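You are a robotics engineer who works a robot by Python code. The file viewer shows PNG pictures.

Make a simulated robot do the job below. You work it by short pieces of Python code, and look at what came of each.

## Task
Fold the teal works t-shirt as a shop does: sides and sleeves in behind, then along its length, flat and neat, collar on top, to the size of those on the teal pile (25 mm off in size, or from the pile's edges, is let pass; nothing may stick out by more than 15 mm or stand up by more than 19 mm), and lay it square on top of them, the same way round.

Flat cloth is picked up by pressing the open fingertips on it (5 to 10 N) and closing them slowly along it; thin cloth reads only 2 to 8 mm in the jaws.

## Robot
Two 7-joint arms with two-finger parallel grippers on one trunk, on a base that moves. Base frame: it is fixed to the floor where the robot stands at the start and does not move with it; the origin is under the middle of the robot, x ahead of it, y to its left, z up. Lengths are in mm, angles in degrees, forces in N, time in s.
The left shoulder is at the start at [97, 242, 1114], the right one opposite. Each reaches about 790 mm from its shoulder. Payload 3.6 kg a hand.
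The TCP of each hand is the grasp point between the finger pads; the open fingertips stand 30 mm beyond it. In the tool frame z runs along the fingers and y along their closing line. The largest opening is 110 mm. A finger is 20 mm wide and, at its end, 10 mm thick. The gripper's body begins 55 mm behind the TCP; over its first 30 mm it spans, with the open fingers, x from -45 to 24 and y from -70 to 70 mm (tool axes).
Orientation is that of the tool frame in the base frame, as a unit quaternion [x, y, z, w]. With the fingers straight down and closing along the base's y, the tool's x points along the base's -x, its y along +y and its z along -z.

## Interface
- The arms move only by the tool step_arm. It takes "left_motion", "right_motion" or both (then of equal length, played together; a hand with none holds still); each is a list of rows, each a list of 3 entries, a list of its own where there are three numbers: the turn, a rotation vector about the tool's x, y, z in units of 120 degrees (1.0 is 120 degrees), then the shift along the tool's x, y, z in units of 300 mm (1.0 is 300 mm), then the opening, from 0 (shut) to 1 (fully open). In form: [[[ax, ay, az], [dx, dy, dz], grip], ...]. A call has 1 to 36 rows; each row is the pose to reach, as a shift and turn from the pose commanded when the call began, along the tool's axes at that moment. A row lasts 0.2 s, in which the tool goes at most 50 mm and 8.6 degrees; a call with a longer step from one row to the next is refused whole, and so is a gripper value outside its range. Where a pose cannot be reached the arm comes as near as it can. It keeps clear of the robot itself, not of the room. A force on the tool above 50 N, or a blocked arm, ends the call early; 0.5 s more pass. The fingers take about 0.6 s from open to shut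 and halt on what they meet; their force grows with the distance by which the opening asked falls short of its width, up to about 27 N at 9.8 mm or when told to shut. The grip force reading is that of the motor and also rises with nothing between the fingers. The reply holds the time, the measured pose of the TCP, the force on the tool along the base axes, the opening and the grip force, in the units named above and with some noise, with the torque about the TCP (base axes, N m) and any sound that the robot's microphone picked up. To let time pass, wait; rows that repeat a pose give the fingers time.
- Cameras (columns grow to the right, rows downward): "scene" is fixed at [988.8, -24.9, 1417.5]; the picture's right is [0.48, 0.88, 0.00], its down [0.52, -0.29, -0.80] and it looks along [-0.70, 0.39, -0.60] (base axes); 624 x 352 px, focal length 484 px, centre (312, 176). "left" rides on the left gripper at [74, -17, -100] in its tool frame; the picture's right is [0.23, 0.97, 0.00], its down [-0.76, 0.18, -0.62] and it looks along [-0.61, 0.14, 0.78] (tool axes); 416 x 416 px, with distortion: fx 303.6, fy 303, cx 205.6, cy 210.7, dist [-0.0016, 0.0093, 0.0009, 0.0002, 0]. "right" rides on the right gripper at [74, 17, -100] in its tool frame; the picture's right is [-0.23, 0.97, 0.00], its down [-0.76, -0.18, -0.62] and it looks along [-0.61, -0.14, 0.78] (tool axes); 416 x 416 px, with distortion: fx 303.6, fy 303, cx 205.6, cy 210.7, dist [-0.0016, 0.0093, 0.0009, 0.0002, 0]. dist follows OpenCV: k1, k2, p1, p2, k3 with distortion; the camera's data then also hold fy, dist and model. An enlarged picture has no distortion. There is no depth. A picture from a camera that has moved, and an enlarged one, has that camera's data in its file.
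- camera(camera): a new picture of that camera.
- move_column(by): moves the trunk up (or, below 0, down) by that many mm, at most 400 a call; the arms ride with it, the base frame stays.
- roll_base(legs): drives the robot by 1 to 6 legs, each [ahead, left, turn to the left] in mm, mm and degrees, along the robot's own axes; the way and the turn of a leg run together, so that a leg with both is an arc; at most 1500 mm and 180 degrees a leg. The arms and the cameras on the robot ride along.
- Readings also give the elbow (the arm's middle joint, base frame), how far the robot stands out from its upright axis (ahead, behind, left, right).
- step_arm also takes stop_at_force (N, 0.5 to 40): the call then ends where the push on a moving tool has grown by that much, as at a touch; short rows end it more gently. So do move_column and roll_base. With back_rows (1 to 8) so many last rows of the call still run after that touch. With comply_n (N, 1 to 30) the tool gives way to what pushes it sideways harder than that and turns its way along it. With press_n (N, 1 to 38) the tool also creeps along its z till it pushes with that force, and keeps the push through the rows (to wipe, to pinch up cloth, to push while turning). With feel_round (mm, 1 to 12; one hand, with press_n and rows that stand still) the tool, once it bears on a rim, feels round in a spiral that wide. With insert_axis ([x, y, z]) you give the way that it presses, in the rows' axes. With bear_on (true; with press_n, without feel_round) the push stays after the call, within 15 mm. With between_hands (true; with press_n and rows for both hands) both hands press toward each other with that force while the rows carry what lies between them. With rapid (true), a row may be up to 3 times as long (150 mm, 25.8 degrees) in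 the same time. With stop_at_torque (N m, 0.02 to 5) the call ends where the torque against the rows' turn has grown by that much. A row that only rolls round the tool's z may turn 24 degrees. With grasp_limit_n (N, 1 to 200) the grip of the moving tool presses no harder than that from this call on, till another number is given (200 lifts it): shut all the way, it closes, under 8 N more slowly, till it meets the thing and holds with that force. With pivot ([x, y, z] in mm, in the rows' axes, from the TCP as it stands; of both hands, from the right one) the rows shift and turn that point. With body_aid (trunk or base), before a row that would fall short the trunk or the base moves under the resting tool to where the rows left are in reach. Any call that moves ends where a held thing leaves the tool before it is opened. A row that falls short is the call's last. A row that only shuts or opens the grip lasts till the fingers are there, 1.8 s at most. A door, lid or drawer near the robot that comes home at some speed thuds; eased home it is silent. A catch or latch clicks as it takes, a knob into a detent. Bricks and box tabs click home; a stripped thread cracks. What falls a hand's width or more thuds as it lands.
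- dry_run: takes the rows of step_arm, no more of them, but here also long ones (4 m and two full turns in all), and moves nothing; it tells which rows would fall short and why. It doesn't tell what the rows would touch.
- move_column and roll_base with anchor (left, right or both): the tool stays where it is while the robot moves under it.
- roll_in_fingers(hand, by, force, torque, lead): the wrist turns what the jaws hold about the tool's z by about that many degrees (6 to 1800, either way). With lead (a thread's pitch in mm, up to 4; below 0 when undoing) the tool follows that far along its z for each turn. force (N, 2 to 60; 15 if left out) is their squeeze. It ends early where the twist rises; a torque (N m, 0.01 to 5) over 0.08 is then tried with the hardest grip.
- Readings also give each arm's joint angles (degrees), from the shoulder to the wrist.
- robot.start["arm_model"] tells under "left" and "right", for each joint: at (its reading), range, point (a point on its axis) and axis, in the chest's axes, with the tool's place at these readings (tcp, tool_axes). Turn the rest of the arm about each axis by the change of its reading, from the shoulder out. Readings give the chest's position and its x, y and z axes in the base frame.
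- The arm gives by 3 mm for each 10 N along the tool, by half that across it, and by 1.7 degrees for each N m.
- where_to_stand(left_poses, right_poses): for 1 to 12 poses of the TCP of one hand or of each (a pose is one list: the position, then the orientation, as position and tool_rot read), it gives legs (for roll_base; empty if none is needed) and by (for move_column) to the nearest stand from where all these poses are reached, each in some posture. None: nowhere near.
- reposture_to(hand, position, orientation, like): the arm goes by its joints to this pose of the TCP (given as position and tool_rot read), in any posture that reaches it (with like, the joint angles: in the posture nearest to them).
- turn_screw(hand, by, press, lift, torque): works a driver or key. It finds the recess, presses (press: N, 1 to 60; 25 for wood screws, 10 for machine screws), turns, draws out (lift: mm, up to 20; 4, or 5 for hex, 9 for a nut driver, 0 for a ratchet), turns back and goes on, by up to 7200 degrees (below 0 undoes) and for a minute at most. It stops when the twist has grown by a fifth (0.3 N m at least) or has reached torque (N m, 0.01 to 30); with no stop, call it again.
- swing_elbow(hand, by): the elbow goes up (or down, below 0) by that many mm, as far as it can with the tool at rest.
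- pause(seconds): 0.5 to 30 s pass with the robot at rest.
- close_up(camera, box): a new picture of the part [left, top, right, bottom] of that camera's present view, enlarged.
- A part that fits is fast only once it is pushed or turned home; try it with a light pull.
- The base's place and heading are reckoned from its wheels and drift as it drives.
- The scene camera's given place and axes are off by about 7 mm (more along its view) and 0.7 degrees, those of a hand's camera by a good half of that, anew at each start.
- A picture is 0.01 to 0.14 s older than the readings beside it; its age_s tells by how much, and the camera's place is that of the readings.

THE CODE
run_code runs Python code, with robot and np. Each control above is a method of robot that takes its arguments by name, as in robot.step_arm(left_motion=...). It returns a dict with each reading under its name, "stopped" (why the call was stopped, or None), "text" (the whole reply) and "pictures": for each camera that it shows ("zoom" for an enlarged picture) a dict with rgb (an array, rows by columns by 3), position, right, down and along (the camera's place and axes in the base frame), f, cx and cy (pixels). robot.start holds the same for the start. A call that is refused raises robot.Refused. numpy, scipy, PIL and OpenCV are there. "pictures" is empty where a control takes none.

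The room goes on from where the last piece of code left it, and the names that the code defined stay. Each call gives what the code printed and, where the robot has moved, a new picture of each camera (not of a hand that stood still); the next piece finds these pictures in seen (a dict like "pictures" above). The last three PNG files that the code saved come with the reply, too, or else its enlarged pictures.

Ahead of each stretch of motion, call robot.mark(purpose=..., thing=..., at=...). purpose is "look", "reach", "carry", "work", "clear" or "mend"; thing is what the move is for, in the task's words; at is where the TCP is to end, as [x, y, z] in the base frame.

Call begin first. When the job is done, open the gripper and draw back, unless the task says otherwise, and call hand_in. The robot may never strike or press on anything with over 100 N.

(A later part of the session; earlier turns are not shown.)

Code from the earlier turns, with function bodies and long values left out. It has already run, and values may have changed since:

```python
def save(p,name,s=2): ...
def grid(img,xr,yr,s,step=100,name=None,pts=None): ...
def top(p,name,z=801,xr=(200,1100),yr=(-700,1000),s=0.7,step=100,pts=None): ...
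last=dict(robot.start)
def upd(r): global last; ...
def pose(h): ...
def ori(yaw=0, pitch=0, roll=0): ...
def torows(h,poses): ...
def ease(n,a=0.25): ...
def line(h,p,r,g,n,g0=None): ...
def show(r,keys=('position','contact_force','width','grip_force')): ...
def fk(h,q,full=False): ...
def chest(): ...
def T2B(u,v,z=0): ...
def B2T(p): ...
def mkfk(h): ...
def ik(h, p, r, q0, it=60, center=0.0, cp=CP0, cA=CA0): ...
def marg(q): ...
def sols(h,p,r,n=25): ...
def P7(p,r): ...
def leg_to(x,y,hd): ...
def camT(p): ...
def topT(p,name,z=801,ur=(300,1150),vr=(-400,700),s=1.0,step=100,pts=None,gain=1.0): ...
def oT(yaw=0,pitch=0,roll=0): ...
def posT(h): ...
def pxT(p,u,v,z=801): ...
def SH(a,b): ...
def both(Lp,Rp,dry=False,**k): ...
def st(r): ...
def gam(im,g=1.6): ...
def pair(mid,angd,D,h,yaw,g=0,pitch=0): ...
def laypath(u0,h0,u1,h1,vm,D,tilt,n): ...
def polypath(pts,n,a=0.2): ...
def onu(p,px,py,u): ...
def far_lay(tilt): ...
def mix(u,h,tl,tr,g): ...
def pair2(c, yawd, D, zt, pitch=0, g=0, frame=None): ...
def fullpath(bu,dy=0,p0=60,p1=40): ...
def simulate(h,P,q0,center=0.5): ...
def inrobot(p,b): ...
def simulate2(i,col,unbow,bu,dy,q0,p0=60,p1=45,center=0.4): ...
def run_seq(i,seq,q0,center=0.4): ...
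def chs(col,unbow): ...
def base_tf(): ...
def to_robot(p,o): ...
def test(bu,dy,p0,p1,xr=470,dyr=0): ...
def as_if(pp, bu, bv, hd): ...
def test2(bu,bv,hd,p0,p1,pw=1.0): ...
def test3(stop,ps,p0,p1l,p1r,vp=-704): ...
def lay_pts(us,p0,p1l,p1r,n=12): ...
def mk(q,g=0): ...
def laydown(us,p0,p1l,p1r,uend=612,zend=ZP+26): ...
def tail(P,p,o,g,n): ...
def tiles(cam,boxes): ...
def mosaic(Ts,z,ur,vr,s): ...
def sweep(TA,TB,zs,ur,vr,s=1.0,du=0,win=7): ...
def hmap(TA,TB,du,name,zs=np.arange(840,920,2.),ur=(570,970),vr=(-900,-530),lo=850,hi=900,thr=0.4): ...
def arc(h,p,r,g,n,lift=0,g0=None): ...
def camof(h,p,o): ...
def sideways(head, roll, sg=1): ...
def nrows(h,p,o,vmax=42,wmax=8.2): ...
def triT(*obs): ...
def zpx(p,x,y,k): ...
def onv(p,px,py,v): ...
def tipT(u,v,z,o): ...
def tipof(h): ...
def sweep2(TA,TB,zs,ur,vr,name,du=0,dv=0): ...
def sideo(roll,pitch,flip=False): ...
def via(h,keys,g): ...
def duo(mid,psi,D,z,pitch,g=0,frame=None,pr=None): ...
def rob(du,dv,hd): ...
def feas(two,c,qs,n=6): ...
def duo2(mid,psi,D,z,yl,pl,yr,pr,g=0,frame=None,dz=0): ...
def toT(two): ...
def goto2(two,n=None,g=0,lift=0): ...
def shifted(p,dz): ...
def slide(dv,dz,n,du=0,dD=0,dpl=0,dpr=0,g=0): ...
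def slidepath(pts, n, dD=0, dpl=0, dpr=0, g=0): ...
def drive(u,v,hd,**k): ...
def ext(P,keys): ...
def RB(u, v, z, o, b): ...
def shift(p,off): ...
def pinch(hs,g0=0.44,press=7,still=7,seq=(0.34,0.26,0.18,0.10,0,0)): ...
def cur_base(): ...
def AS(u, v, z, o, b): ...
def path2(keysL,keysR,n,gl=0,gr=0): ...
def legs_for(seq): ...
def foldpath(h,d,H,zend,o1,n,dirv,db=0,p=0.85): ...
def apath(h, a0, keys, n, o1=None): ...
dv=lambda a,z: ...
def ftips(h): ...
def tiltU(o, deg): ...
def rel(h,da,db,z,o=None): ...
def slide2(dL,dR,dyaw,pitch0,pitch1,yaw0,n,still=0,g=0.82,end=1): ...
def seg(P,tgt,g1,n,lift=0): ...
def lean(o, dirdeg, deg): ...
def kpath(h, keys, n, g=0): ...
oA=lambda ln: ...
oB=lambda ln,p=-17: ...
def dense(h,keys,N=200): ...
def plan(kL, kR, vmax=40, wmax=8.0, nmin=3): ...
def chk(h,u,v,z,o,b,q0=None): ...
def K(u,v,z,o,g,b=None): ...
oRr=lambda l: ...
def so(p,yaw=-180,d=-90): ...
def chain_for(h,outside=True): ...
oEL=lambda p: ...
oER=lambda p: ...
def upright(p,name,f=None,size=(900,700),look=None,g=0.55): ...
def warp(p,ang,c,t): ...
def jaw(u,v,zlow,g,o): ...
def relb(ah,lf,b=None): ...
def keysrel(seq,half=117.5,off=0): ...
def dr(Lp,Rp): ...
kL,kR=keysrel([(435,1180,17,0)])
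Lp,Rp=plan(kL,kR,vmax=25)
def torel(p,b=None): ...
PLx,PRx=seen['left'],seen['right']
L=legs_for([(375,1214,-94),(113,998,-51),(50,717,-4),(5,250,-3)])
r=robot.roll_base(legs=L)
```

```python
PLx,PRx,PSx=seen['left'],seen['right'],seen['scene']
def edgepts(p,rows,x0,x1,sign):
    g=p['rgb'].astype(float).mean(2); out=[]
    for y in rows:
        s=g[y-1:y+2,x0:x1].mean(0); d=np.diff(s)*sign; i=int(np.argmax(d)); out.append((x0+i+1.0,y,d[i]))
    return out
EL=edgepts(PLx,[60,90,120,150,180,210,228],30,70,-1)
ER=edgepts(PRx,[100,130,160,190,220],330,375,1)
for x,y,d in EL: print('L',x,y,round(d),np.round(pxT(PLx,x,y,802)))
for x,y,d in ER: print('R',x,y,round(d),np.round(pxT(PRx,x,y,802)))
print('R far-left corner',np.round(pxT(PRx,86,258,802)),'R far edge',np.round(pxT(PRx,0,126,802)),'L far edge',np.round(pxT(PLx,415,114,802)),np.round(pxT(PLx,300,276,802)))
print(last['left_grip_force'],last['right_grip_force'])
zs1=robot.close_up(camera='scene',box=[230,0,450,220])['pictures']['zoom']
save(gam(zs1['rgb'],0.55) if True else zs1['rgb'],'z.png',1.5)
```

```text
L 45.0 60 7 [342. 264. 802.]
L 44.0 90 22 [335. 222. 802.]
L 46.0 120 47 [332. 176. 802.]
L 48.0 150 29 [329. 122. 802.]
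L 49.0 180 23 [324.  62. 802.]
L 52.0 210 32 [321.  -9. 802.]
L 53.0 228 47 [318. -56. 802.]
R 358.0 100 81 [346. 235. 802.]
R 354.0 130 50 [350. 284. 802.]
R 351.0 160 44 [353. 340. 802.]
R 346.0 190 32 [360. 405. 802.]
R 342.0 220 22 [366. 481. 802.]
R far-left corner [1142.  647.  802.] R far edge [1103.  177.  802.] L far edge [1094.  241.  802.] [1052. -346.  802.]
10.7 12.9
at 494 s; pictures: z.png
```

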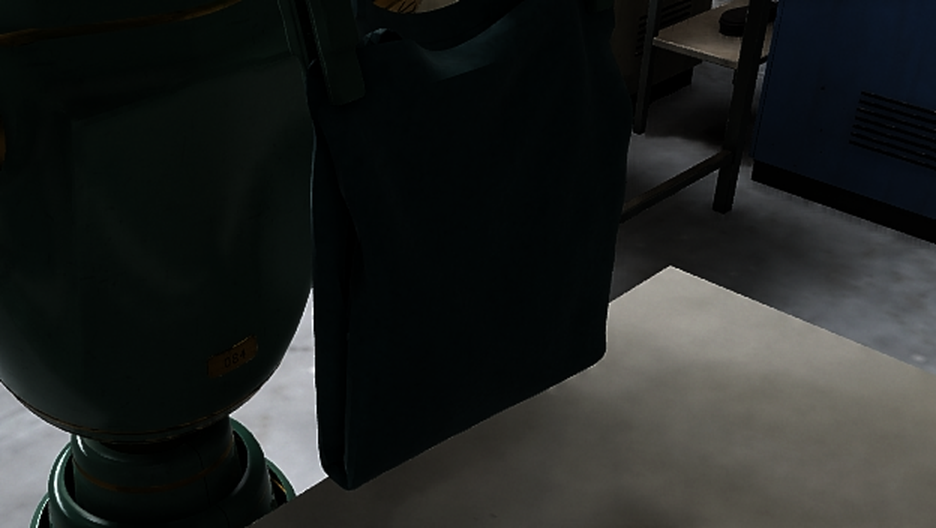

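```python
L=legs_for([(-30,-670,-4.2)])
print(L)
r=robot.roll_base(legs=L); upd(r)
print(r['stopped']); print(cur_base(), last['left_width'],last['right_width'],last['left_grip_force'],last['right_grip_force'])
P={k:robot.camera(camera=k)['pictures'][k] for k in ('left','right')}
def br(img,g=0.6): return (255*(img/255.)**g).astype(np.uint8)
save(br(P['left']['rgb']),'l.png',2.4); save(br(P['right']['rgb']),'r.png',2.4)
```

```text
[[4.343577748330608, -905.7880097483445, -2.1999999999999975]]
None
(np.float64(-23.822636482695714), np.float64(-678.6092631190745), -4.400000000000002) 8.3 7.2 10.8 12.9
at 502 s; pictures: scene, right, left, l.png, r.png
```

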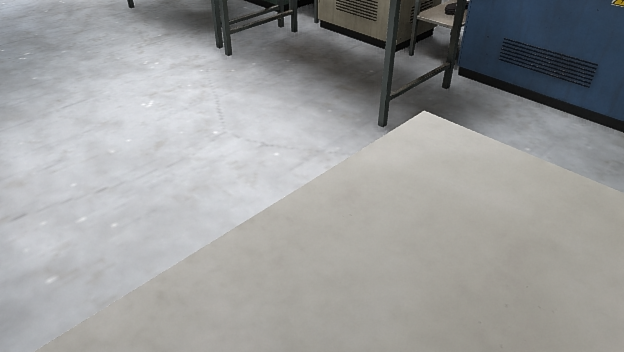

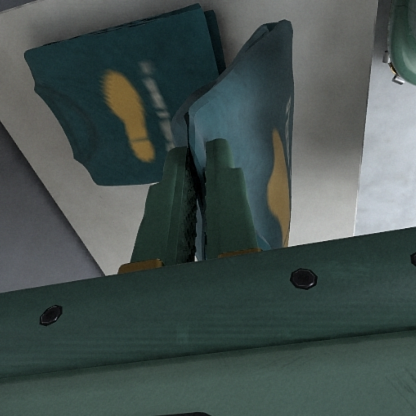

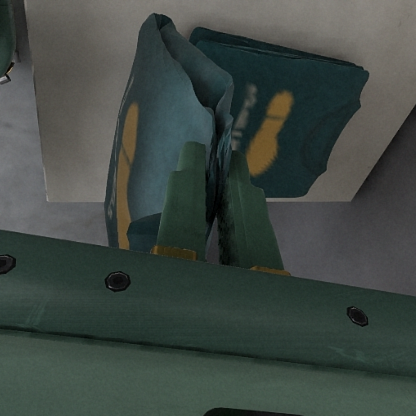

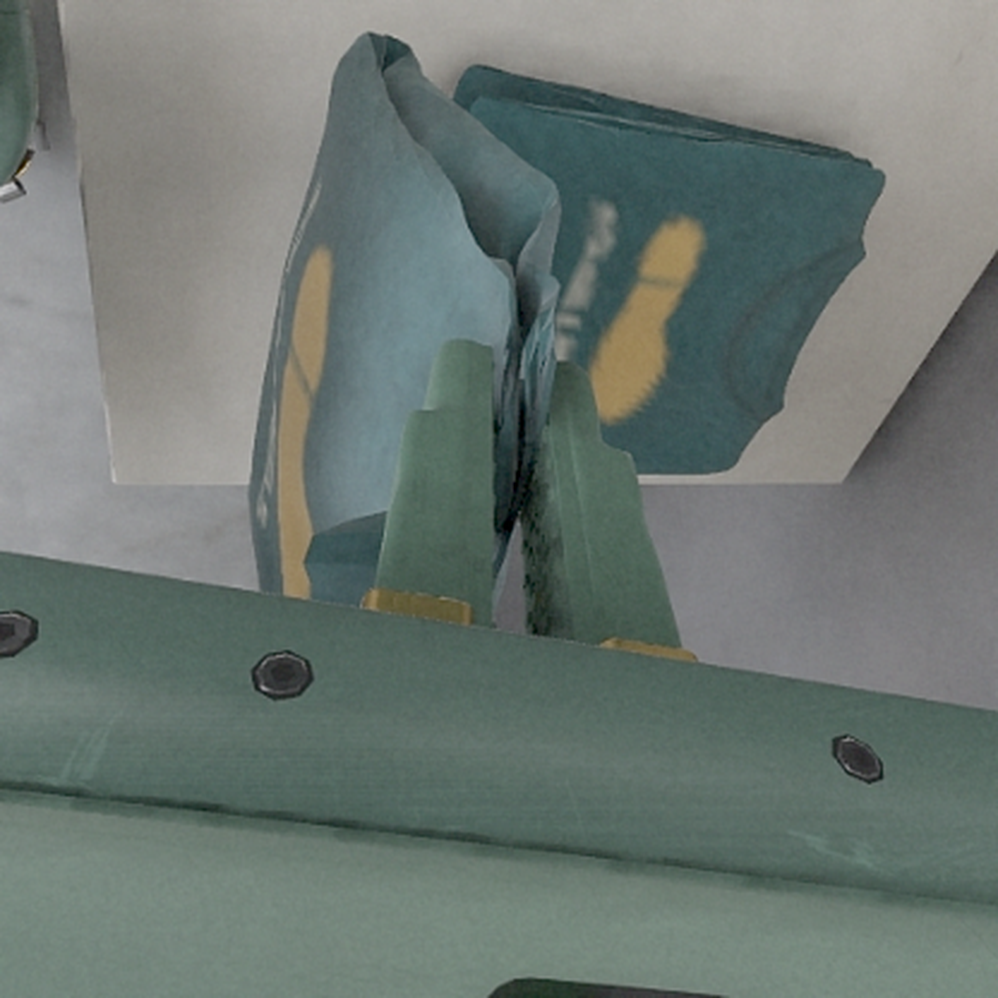

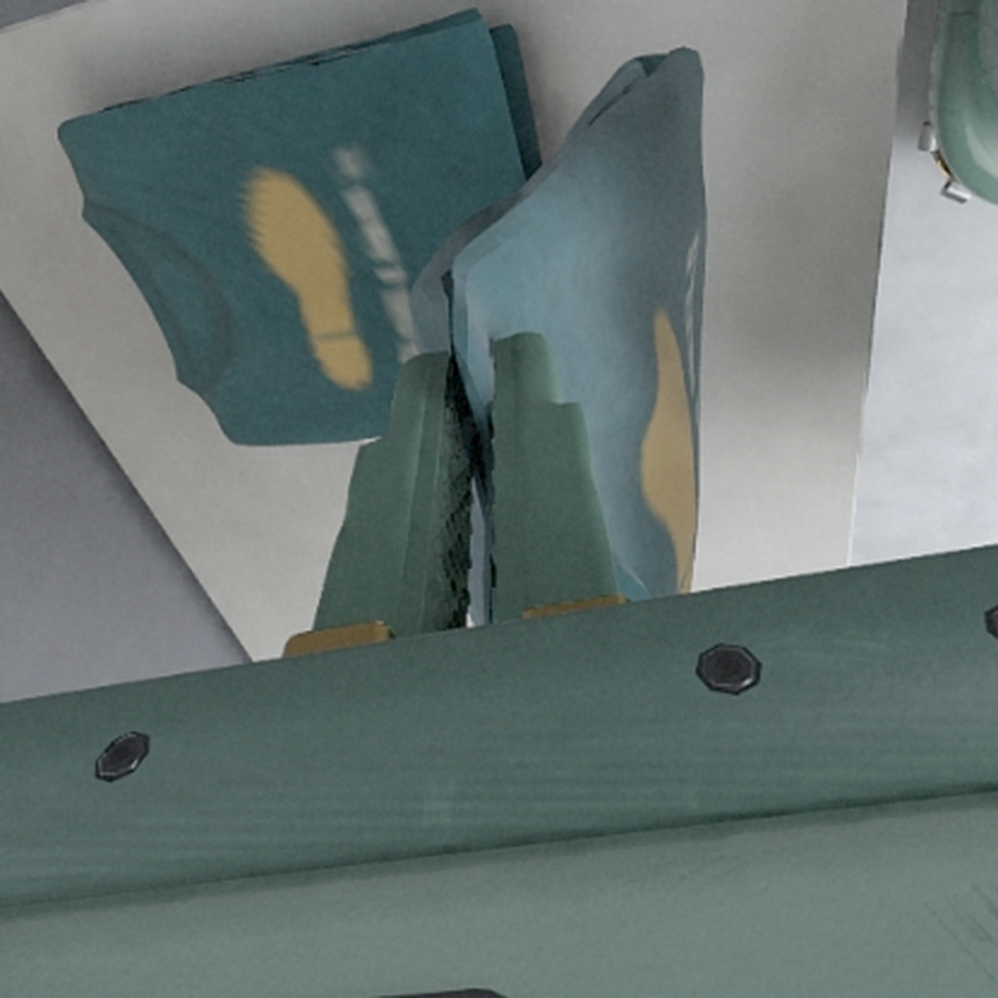

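```python
PLp,PRp=P['left'],P['right']
k=2.4
ptsL={'NL':(475,100),'FL':(884,178),'CL':(864,257),'CR':(783,408),'FR':(735,470),'heel':(690,217),'toe':(608,423)}
ptsR={'NR':(478,10),'FR':(58,128),'CR':(85,215),'CL':(178,379),'FL':(230,442),'heel':(352,389),'toe':(262,168)}
for n,(x,y) in ptsL.items(): print('L',n,np.round(pxT(PLp,x/k,y/k,857)))
for n,(x,y) in ptsR.items(): print('R',n,np.round(pxT(PRp,x/k,y/k,857)))
for n in ptsL:
    if n in ptsR: print(n,triT((PLp,ptsL[n][0]/k,ptsL[n][1]/k),(PRp,ptsR[n][0]/k,ptsR[n][1]/k)))
print('table L',[np.round(pxT(PLp,x/k,y/k,802)) for x,y in [(60,0),(83,200),(113,483),(843,483),(997,253)]])
print('table R',[np.round(pxT(PRp,x/k,y/k,802)) for x,y in [(906,0),(880,280),(850,565),(0,293),(252,661)]])
topT(PLp,'a.png',857,(400,950),(-950,-520),s=2,step=50,gain=1.8)
topT(PRp,'b.png',857,(400,950),(-950,-520),s=2,step=50,gain=1.8)
print(tipof('left'),tipof('right'))
```

```text
L NL [ 507. -609.  857.]
L FL [ 818. -631.  857.]
L CL [ 835. -689.  857.]
L CR [ 827. -828.  857.]
L FR [ 806. -897.  857.]
L heel [ 670. -666.  857.]
L toe [ 655. -836.  857.]
R NR [ 494. -879.  857.]
R FR [ 811. -898.  857.]
R CR [ 835. -842.  857.]
R CL [ 847. -700.  857.]
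R FL [ 834. -630.  857.]
R heel [ 681. -667.  857.]
R toe [ 667. -838.  857.]
FL (array([ 825.6, -632.6,  857.1]), [5.4, 5.4])
CL (array([ 854.9, -695.4,  844.1]), [4.4, 4.4])
CR (array([ 847.3, -840.6,  841.7]), [3.1, 3.1])
FR (array([ 808.2, -898.3,  857.2]), [1.7, 1.7])
heel (array([ 675.3, -667.8,  856.5]), [4.5, 4.5])
toe (array([ 660. , -838.1,  858.3]), [5.1, 5.1])
table L [array([ 297., -595.,  802.]), array([ 289., -696.,  802.]), array([ 270., -913.,  802.]), array([1023., -976.,  802.]), array([1044., -701.,  802.])]
table R [array([ 288., -816.,  802.]), array([ 299., -663.,  802.]), array([ 321., -404.,  802.]), array([1055., -793.,  802.]), array([1100., -228.,  802.])]
[ 419.6 -596.2 1179.3] [ 400.9 -830.3 1181.3]
at 502 s; pictures: a.png, b.png
```

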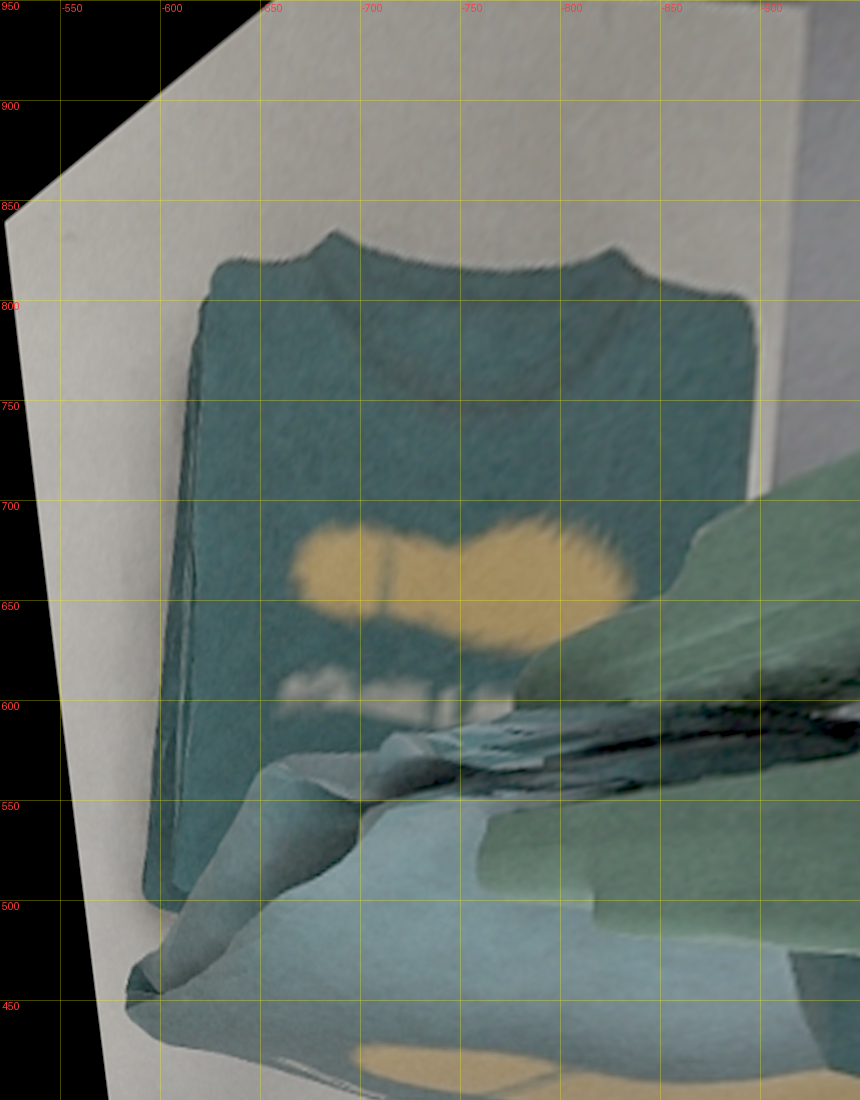

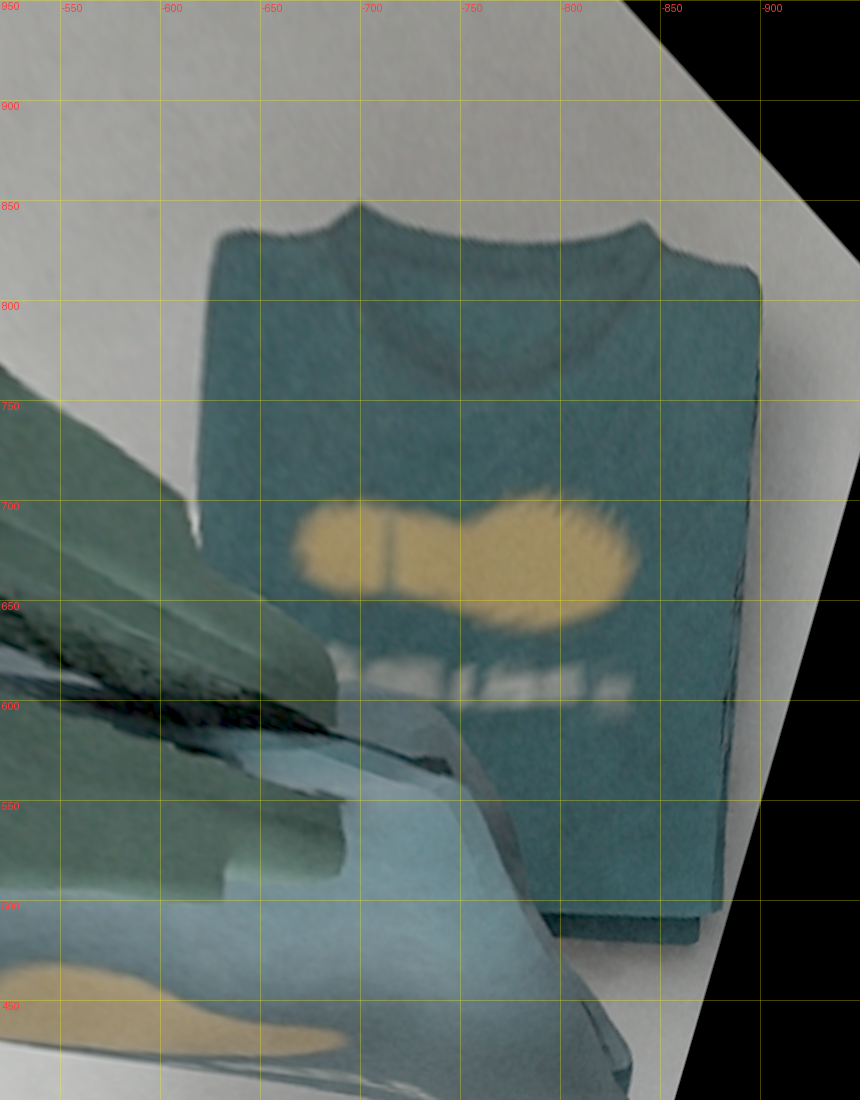

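```python
for z in (885,900,915):
    print(z,'L',[torel(pxT(PLp,x/k,y/k,z)) for x,y in [(360,38),(375,32),(400,40),(412,50)]],'R',[torel(pxT(PRp,x/k,y/k,z)) for x,y in [(697,52),(680,47),(640,56),(625,62)]])
print('tips',torel(tipof('left')),torel(tipof('right')))
print('cams',torel(B2T(PLp['position'])),B2T(PLp['position'])[2],torel(B2T(PRp['position'])),B2T(PRp['position'])[2])
zl=robot.close_up(camera='left',box=[100,0,270,170])['pictures']['zoom']; zr=robot.close_up(camera='right',box=[150,0,320,170])['pictures']['zoom']
save(br(zl['rgb']),'a.png',1.6); save(br(zr['rgb']),'b.png',1.6)
print(zl['rgb'].shape)
```

```text
885 L [array([452., 132.]), array([459., 135.]), array([471., 135.]), array([478., 131.])] R [array([ 419., -124.]), array([ 427., -128.]), array([ 446., -127.]), array([ 453., -126.])]
900 L [array([449., 134.]), array([456., 137.]), array([468., 137.]), array([474., 134.])] R [array([ 417., -127.]), array([ 425., -130.]), array([ 443., -130.]), array([ 451., -129.])]
915 L [array([447., 136.]), array([453., 139.]), array([465., 138.]), array([471., 136.])] R [array([ 416., -129.]), array([ 423., -132.]), array([ 441., -132.]), array([ 448., -131.])]
tips [436. 116.] [ 435. -119.]
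cams [380. 189.] 1298.7 [ 381. -193.] 1301.0
(416, 416, 3)
at 502 s; pictures: a.png, b.png
```

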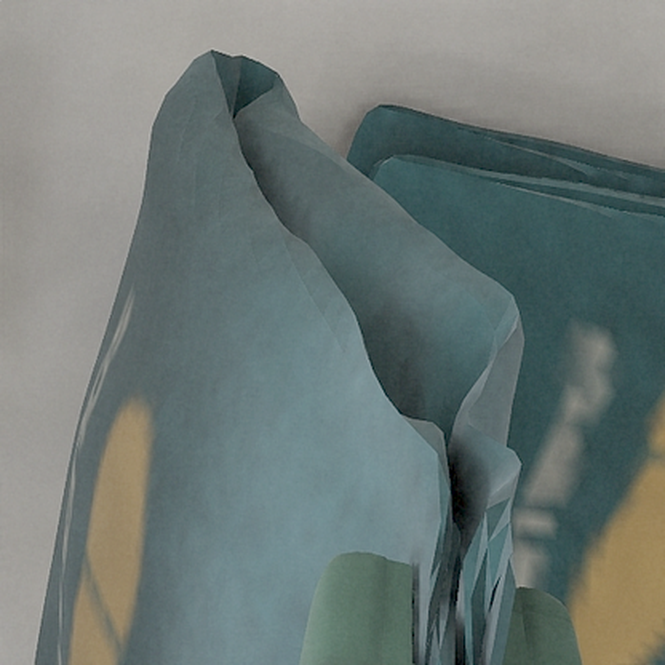

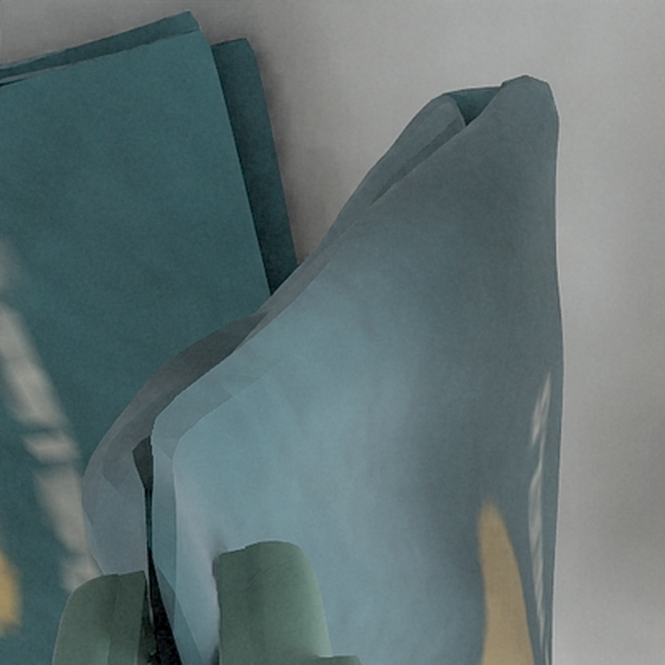

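```python
save(br(zs1['rgb'],0.5),'z.png',2.2); print(zs1['rgb'].shape)
def told2true(u,v):
    a=np.radians(4.2); d=np.array([u-377,v-703]); return np.array([370+d[0]*np.cos(a)-d[1]*np.sin(a),697+d[0]*np.sin(a)+d[1]*np.cos(a)])
b1=(14.6,234.6,-2.0)
def zon(pic,x,y,uv):
    best=None
    for z in np.arange(820,1260,1.0):
        p=pxT(pic,x,y,z); d=np.hypot(p[0]-uv[0],p[1]-uv[1])
        if best is None or d<best[0]: best=(d,z,np.round(p[:2]-uv))
    return best
for n,(x,y),(ah,lf) in [('Rbot',(346,490),(440,-130)),('Rbot2',(325,475),(415,-128)),('Lbot',(604,360),(476,137)),('Rtip far finger',(347,103),(448,-119))]:
    uv=told2true(*relb(ah,lf,b1)); print(n,np.round(uv),zon(zs1,x/1.5,y/1.5,uv))
```

```text
(352, 624, 3)
Rbot [488.  90.] (np.float64(10.651002176591897), np.float64(918.0), array([7., 8.]))
Rbot2 [462.  91.] (np.float64(12.439240547427133), np.float64(915.0), array([ 8., 10.]))
Lbot [513. 358.] (np.float64(0.38150992705154396), np.float64(909.0), array([ 0., -0.]))
Rtip far finger [495. 102.] (np.float64(5.286949495588867), np.float64(1185.0), array([4., 3.]))
at 502 s; pictures: z.png
```

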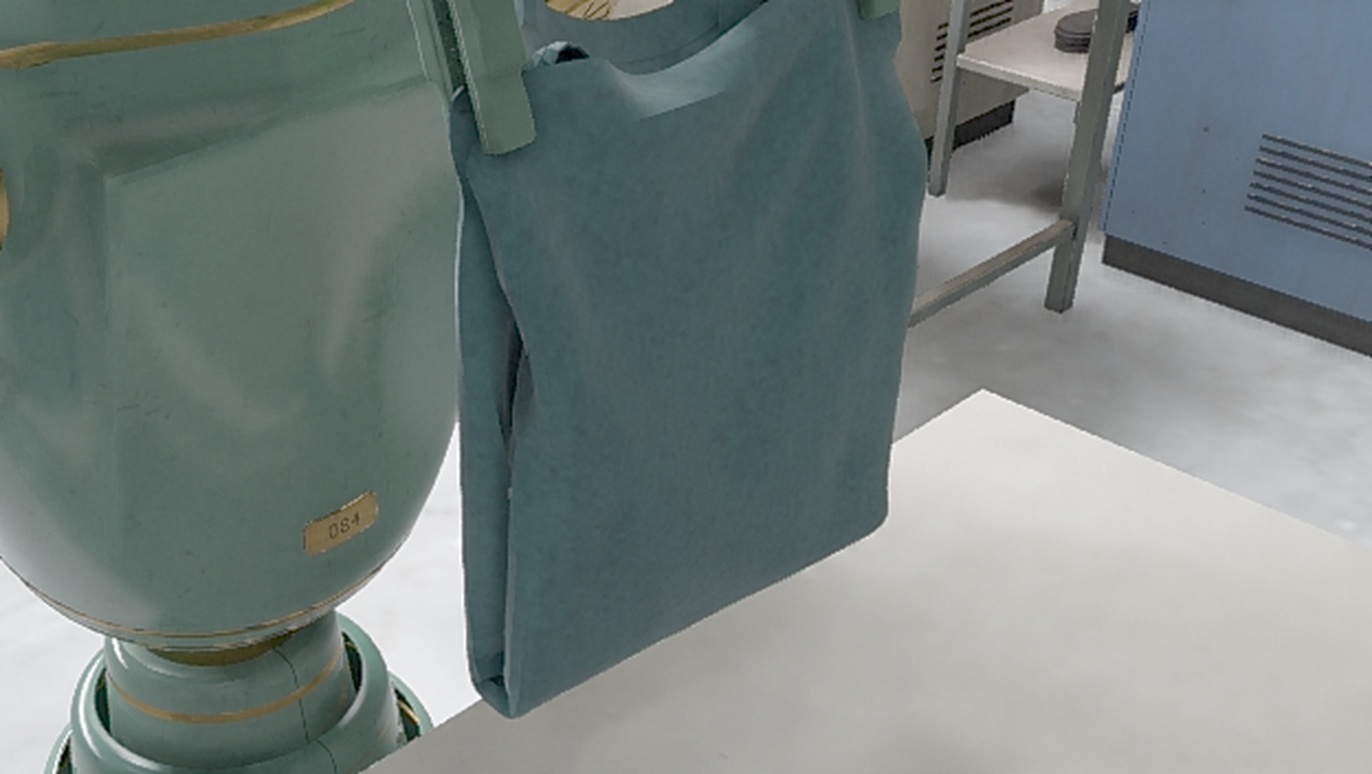

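```python
L=legs_for([(70,-716,-3.6)])
print(L)
r=robot.roll_base(legs=L); upd(r)
print(r['stopped']); print(cur_base(), last['left_width'],last['right_width'],last['left_grip_force'],last['right_grip_force'])
P={k:robot.camera(camera=k)['pictures'][k] for k in ('left','right')}
save(br(P['left']['rgb']),'l.png',2.4); save(br(P['right']['rgb']),'r.png',2.4)
print(tipof('left'),tipof('right'))
```

```text
[[96.20311667987457, -30.755168474385258, 0.8000000000000025]]
None
(np.float64(74.22467196072691), np.float64(-719.711274103944), -3.900000000000002) 8.3 7.2 10.8 12.9
[ 513.9 -628.8 1179.5] [ 498.7 -863.1 1181.3]
at 504 s; pictures: scene, right, left, l.png, r.png
```

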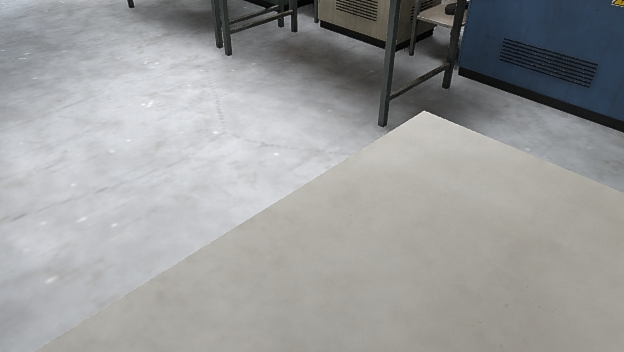

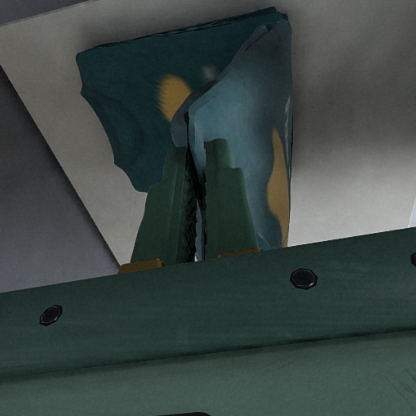

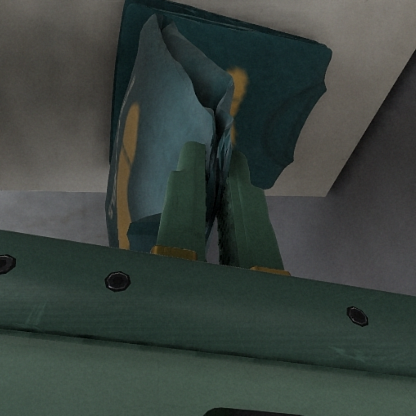

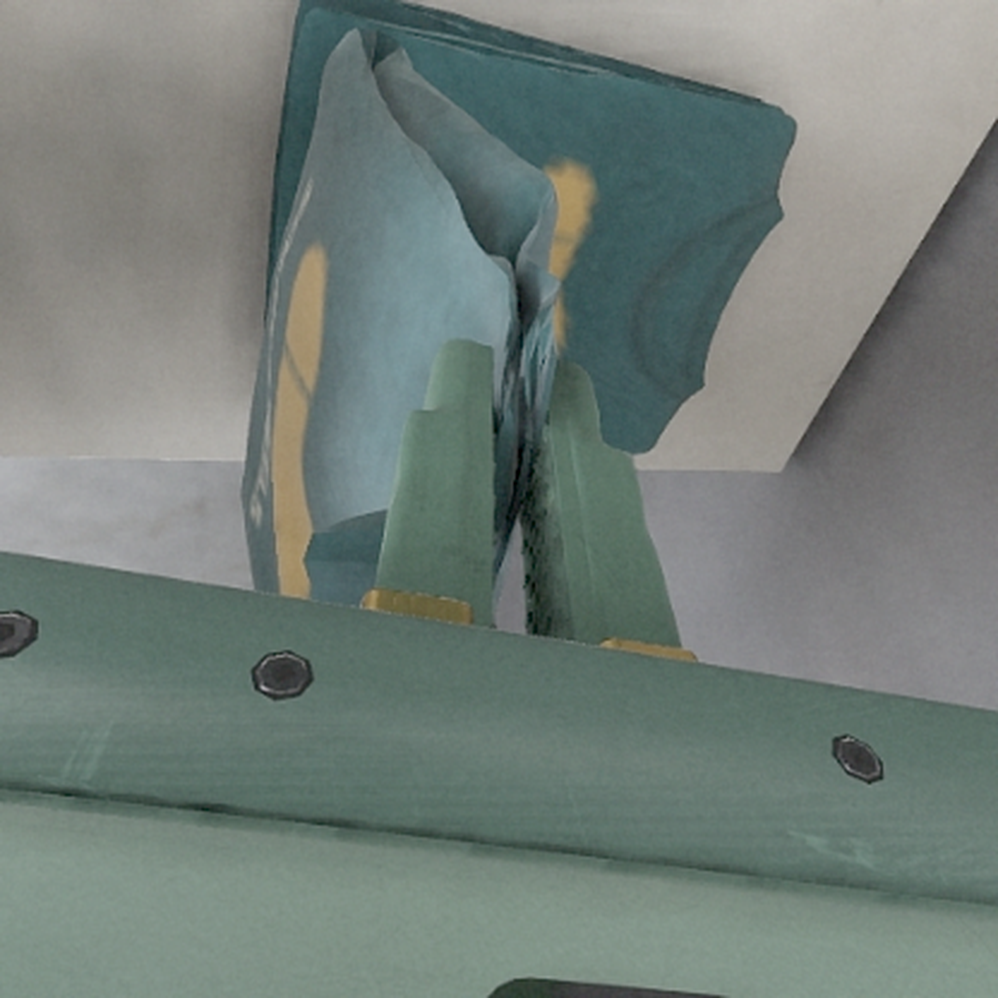

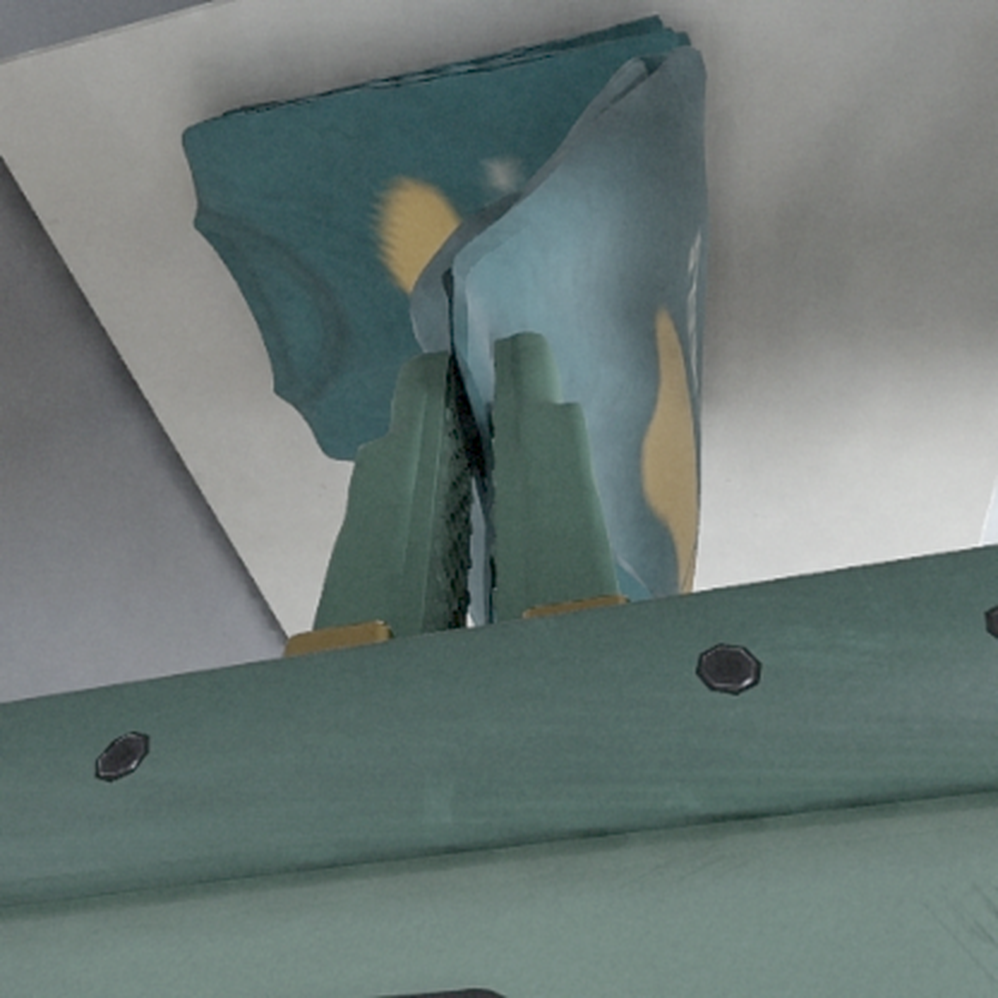

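```python
PLq,PRq=P['left'],P['right']
PO=np.array([499.5,-743.0]); PA=-3.6
def pf(a,l):
    c,s=np.cos(np.radians(PA)),np.sin(np.radians(PA)); return PO[0]+a*c-l*s, PO[1]+a*s+l*c
def topf(p):
    c,s=np.cos(np.radians(PA)),np.sin(np.radians(PA)); d=np.array(p[:2])-PO
    return np.array([d[0]*c+d[1]*s,-d[0]*s+d[1]*c]+list(p[2:]))
def fixp(pic):
    q=dict(pic); pos=topf(B2T(np.array(pic['position'],float)))
    q['position']=np.array(T2B(*pos))
    a=np.radians(-PA); Rz=np.array([[np.cos(a),-np.sin(a),0],[np.sin(a),np.cos(a),0],[0,0,1]])
    for n in ('right','down','along'): q[n]=Rz@np.array(pic[n],float)
    return q
FL_,FR_=fixp(PLq),fixp(PRq)
print([np.round(pxT(FL_,x/k,y/k,857)) for x,y in [(305,10),(795,120),(783,216),(704,386),(650,452)]])
print([np.round(pxT(FR_,x/k,y/k,857)) for x,y in [(658,15),(183,135),(195,225),(274,391),(328,455)]])
print(np.round(topf(tipof('left'))),np.round(topf(tipof('right'))))
topT(FL_,'a.png',857,(-80,420),(-200,200),s=2,step=50,gain=1.8)
topT(FR_,'b.png',857,(-80,420),(-200,200),s=2,step=50,gain=1.8)
for z in (895,908):
    print(z,'L',[np.round(pxT(FL_,x/k,y/k,z)) for x,y in [(345,36),(358,28),(385,35),(403,48)]],'R',[np.round(pxT(FR_,x/k,y/k,z)) for x,y in [(702,55),(685,46),(640,56),(625,62)]])
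```

```text
[array([  0., 134., 857.]), array([311., 134., 857.]), array([336.,  75., 857.]), array([337., -67., 857.]), array([ 313., -135.,  857.])]
[array([  10., -140.,  857.]), array([ 322., -135.,  857.]), array([347., -78., 857.]), array([348.,  62., 857.]), array([324., 130., 857.])]
[   7.  115. 1180.] [   7. -120. 1181.]
895 L [array([ 14., 132., 895.]), array([ 20., 136., 895.]), array([ 33., 136., 895.]), array([ 42., 132., 895.])] R [array([ -13., -124.,  895.]), array([  -6., -130.,  895.]), array([  15., -130.,  895.]), array([  23., -128.,  895.])]
908 L [array([ 12., 134., 908.]), array([ 18., 138., 908.]), array([ 30., 138., 908.]), array([ 39., 134., 908.])] R [array([ -14., -127.,  908.]), array([  -7., -132.,  908.]), array([  13., -132.,  908.]), array([  20., -130.,  908.])]
at 504 s; pictures: a.png, b.png
```

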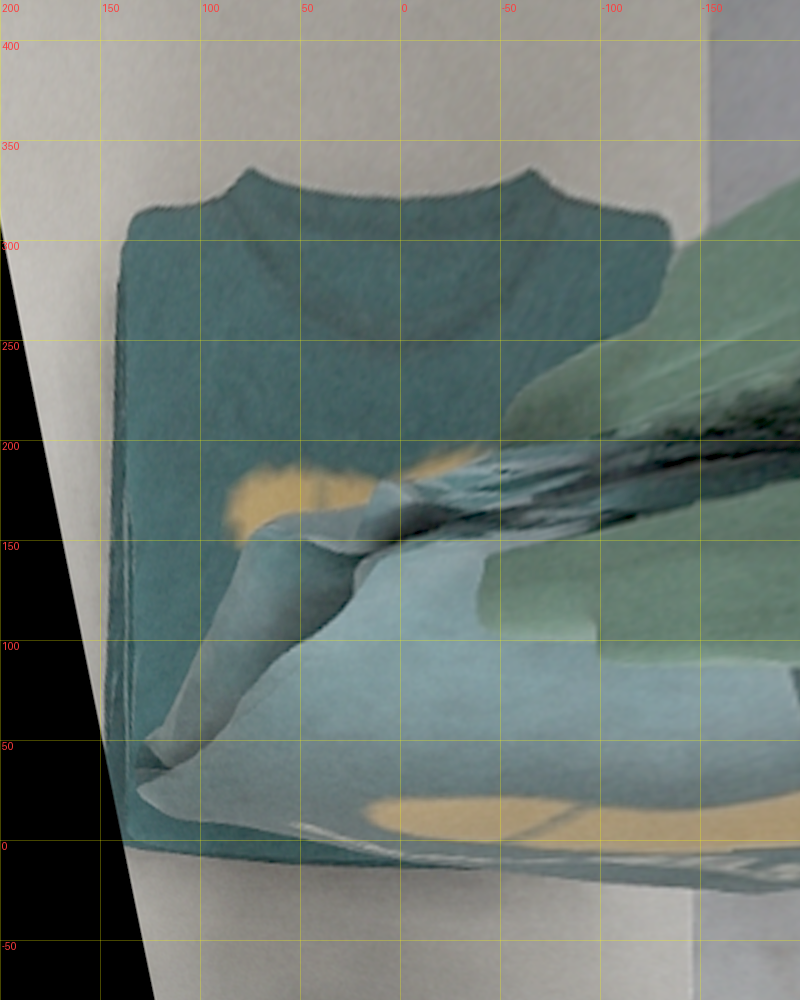

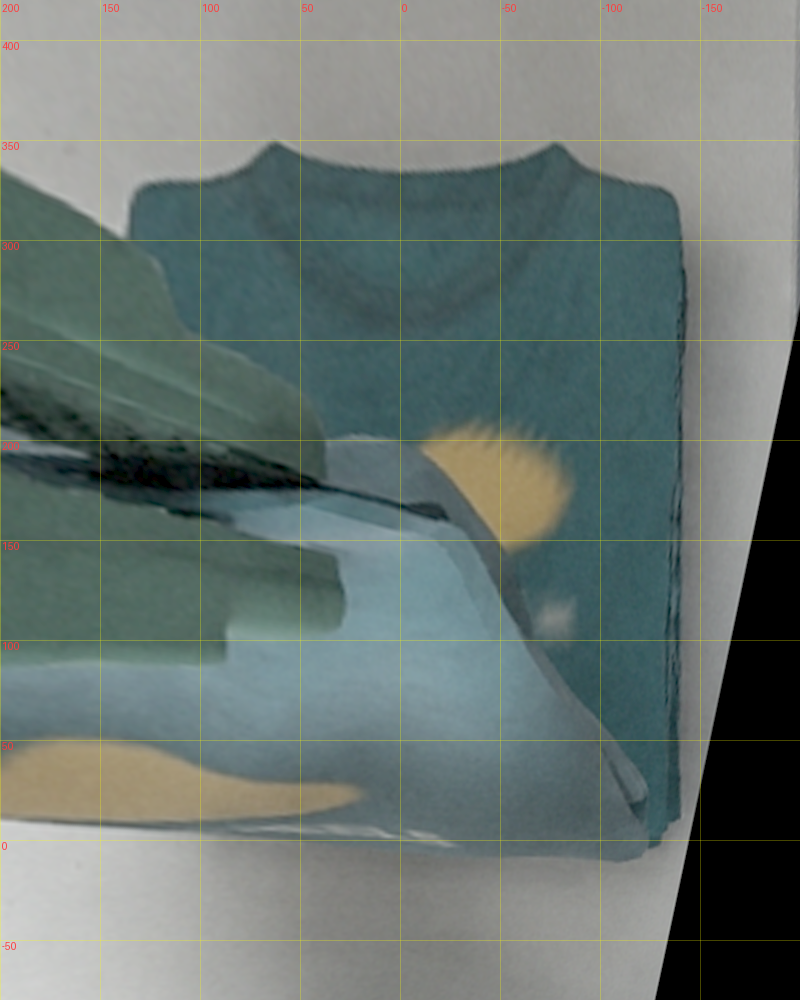

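```python
DE=PA
print(np.round((oEL(17).inv()*pose('left')[1]).as_rotvec()*57.3,1),np.round((oER(17).inv()*pose('right')[1]).as_rotvec()*57.3,1))
def keysP(seq,lL=116.5,lR=-118.5):
    kL=[(*pf(aL,lL),z,oEL(p),g_) for aL,aR,z,p,g_ in seq]; kR=[(*pf(aR,lR),z,oER(p),g_) for aL,aR,z,p,g_ in seq]
    return kL,kR
S1=[(-10,10,1140,20,0),(14,30,1122,19,0),(70,80,1088,17,0),(146,150,1031,14,0)]
for pe in (14,10,6):
    S2=[(208,208,971,12,0),(253,253,921,pe,0),(285,285,886,pe,0)]
    Lp,Rp=plan(*keysP(S1+S2),vmax=30,nmin=1); print(pe,len(Lp)); dr(Lp,Rp)
```

```text
[-0.1 -0.2  0.2] [-0.2 -0.2  0.3]
14 17
every row is in reach
10 17
every row is in reach
6 17
every row is in reach
at 505 s; pictures: scene
```

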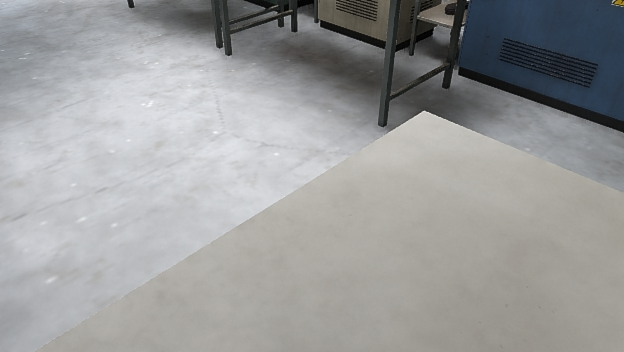

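```python
for pe in (2,-2,-6,-10):
    S2=[(208,208,971,6,0),(253,253,921,pe,0),(285,285,886,pe,0)]
    Lp,Rp=plan(*keysP(S1+S2),vmax=30,nmin=1); print(pe,len(Lp)); dr(Lp,Rp)
for pe in (10,15,20,25):
    S2=[(208,208,971,6,0),(253,253,921,6,0),(285,285,886,6,0),(360,360,882,pe,0)]
    Lp,Rp=plan(*keysP(S1+S2),vmax=30,nmin=1); print('wipe',pe,len(Lp)); dr(Lp,Rp)
```

```text
2 17
left hand would fall short: row 16, 17 (row 16: the arm is stretched; short by 11.0 mm and 0.0 degrees; the last pose is in reach with the trunk moved by -50.0 mm; with body_aid the robot looks for a place from which the rows are in reach)
right hand would fall short: row 16, 17 (row 16: the arm is stretched; short by 13.0 mm and 0.0 degrees; the last pose is in reach with the trunk moved by -50.0 mm; with body_aid the robot looks for a place from which the rows are in reach)
-2 17
left hand would fall short: row 15, 16, 17 (row 15: the arm is stretched; short by 12.0 mm and 1.0 degrees; the last pose is in reach with the trunk moved by -100.0 mm; with body_aid the robot looks for a place from which the rows are in reach)
right hand would fall short: row 15, 16, 17 (row 15: the arm is stretched; short by 13.0 mm and 1.0 degrees; the last pose is in reach with the trunk moved by -100.0 mm; with body_aid the robot looks for a place from which the rows are in reach)
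-6 17
left hand would fall short: row 15, 16, 17 (row 15: the arm is stretched; short by 27.0 mm and 2.0 degrees; the last pose is in reach with the trunk moved by -150.0 mm; with body_aid the robot looks for a place from which the rows are in reach)
right hand would fall short: row 15, 16, 17 (row 15: the arm is stretched; short by 29.0 mm and 2.0 degrees; the last pose is in reach with the trunk moved by -150.0 mm; with body_aid the robot looks for a place from which the rows are in reach)
-10 17
left hand would fall short: row 14, 15, 16, 17 (row 14: the arm is stretched; short by 8.0 mm and 2.0 degrees; no clear posture reaches the last pose from here; it does with the base 100.0 mm ahead and 0.0 to the left and the trunk moved by -150.0; with body_aid the robot looks for a place from which the rows are in reach)
right hand would fall short: row 14, 15, 16, 17 (row 14: the arm is stretched; short by 9.0 mm and 2.0 degrees; no clear posture reaches the last pose from here; it does with the base 100.0 mm ahead and 0.0 to the left and the trunk moved by -150.0; with body_aid the robot looks for a place from which the rows are in reach)
wipe 10 20
left hand would fall short: row 17, 18, 19, 20 (row 17: the arm is stretched; short by 14.0 mm and 1.0 degrees; the last pose is in reach with the trunk moved by -200.0 mm; with body_aid the robot looks for a place from which the rows are in reach)
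right hand would fall short: row 17, 18, 19, 20 (row 17: the arm is stretched; short by 15.0 mm and 1.0 degrees; no clear posture reaches the last pose from here; it does with the base 100.0 mm ahead and 0.0 to the left and the trunk moved by -150.0; with body_aid the robot looks for a place from which the rows are in reach)
wipe 15 20
left hand would fall short: row 17, 18, 19, 20 (row 17: the arm is stretched; short by 8.0 mm and 1.0 degrees; the last pose is in reach with the trunk moved by -150.0 mm; with body_aid the robot looks for a place from which the rows are in reach)
right hand would fall short: row 17, 18, 19, 20 (row 17: the arm is stretched; short by 9.0 mm and 1.0 degrees; the last pose is in reach with the trunk moved by -150.0 mm; with body_aid the robot looks for a place from which the rows are in reach)
wipe 20 20
left hand would fall short: row 18, 19, 20 (row 18: the arm is stretched; short by 27.0 mm and 5.0 degrees; the last pose is in reach with the trunk moved by -100.0 mm; with body_aid the robot looks for a place from which the rows are in reach)
right hand would fall short: row 18, 19, 20 (row 18: the arm is stretched; short by 29.0 mm and 6.0 degrees; the last pose is in reach with the trunk moved by -100.0 mm; with body_aid the robot looks for a place from which the rows are in reach)
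wipe 25 20
left hand would fall short: row 19, 20 (row 19: the arm is stretched; short by 7.0 mm and 1.0 degrees; the last pose is in reach with the trunk moved by -150.0 mm; with body_aid the robot looks for a place from which the rows are in reach)
right hand would fall short: row 19, 20 (row 19: the arm is stretched; short by 11.0 mm and 2.0 degrees; the last pose is in reach with the trunk moved by -150.0 mm; with body_aid the robot looks for a place from which the rows are in reach)
at 505 s; pictures: scene
```

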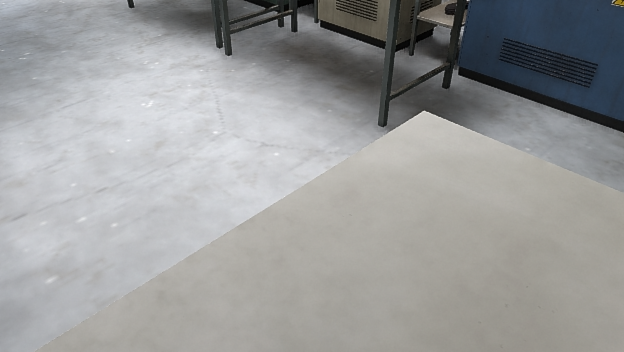

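```python
robot.mark(purpose='carry',thing='folded teal works t-shirt onto the teal pile',at=[float(x) for x in np.round(T2B(*pf(280,116.5),915))])
Lp,Rp=plan(*keysP(S1),vmax=18,nmin=2); print(len(Lp)); dr(Lp,Rp)
r=both(Lp,Rp)
print(last['stopped'],last['left_width'],last['right_width'],last['left_contact_force'],last['right_contact_force'])
def snap(sc=2.4,g=0.6):
    P={k:robot.camera(camera=k)['pictures'][k] for k in ('left','right')}
    save(br(P['left']['rgb'],g),'l.png',sc); save(br(P['right']['rgb'],g),'r.png',sc)
    print('tips',np.round(topf(tipof('left')),1),np.round(topf(tipof('right')),1))
    return fixp(P['left']),fixp(P['right'])
A1,B1=snap()
```

```text
16
every row is in reach
None 8.3 7.2 [-0.1, -1.0, 0.1] [-0.1, 0.0, -0.2]
tips [ 146.1  117.1 1030.9] [ 149.7 -117.9 1030.9]
at 509 s; pictures: scene, right, left, l.png, r.png
```

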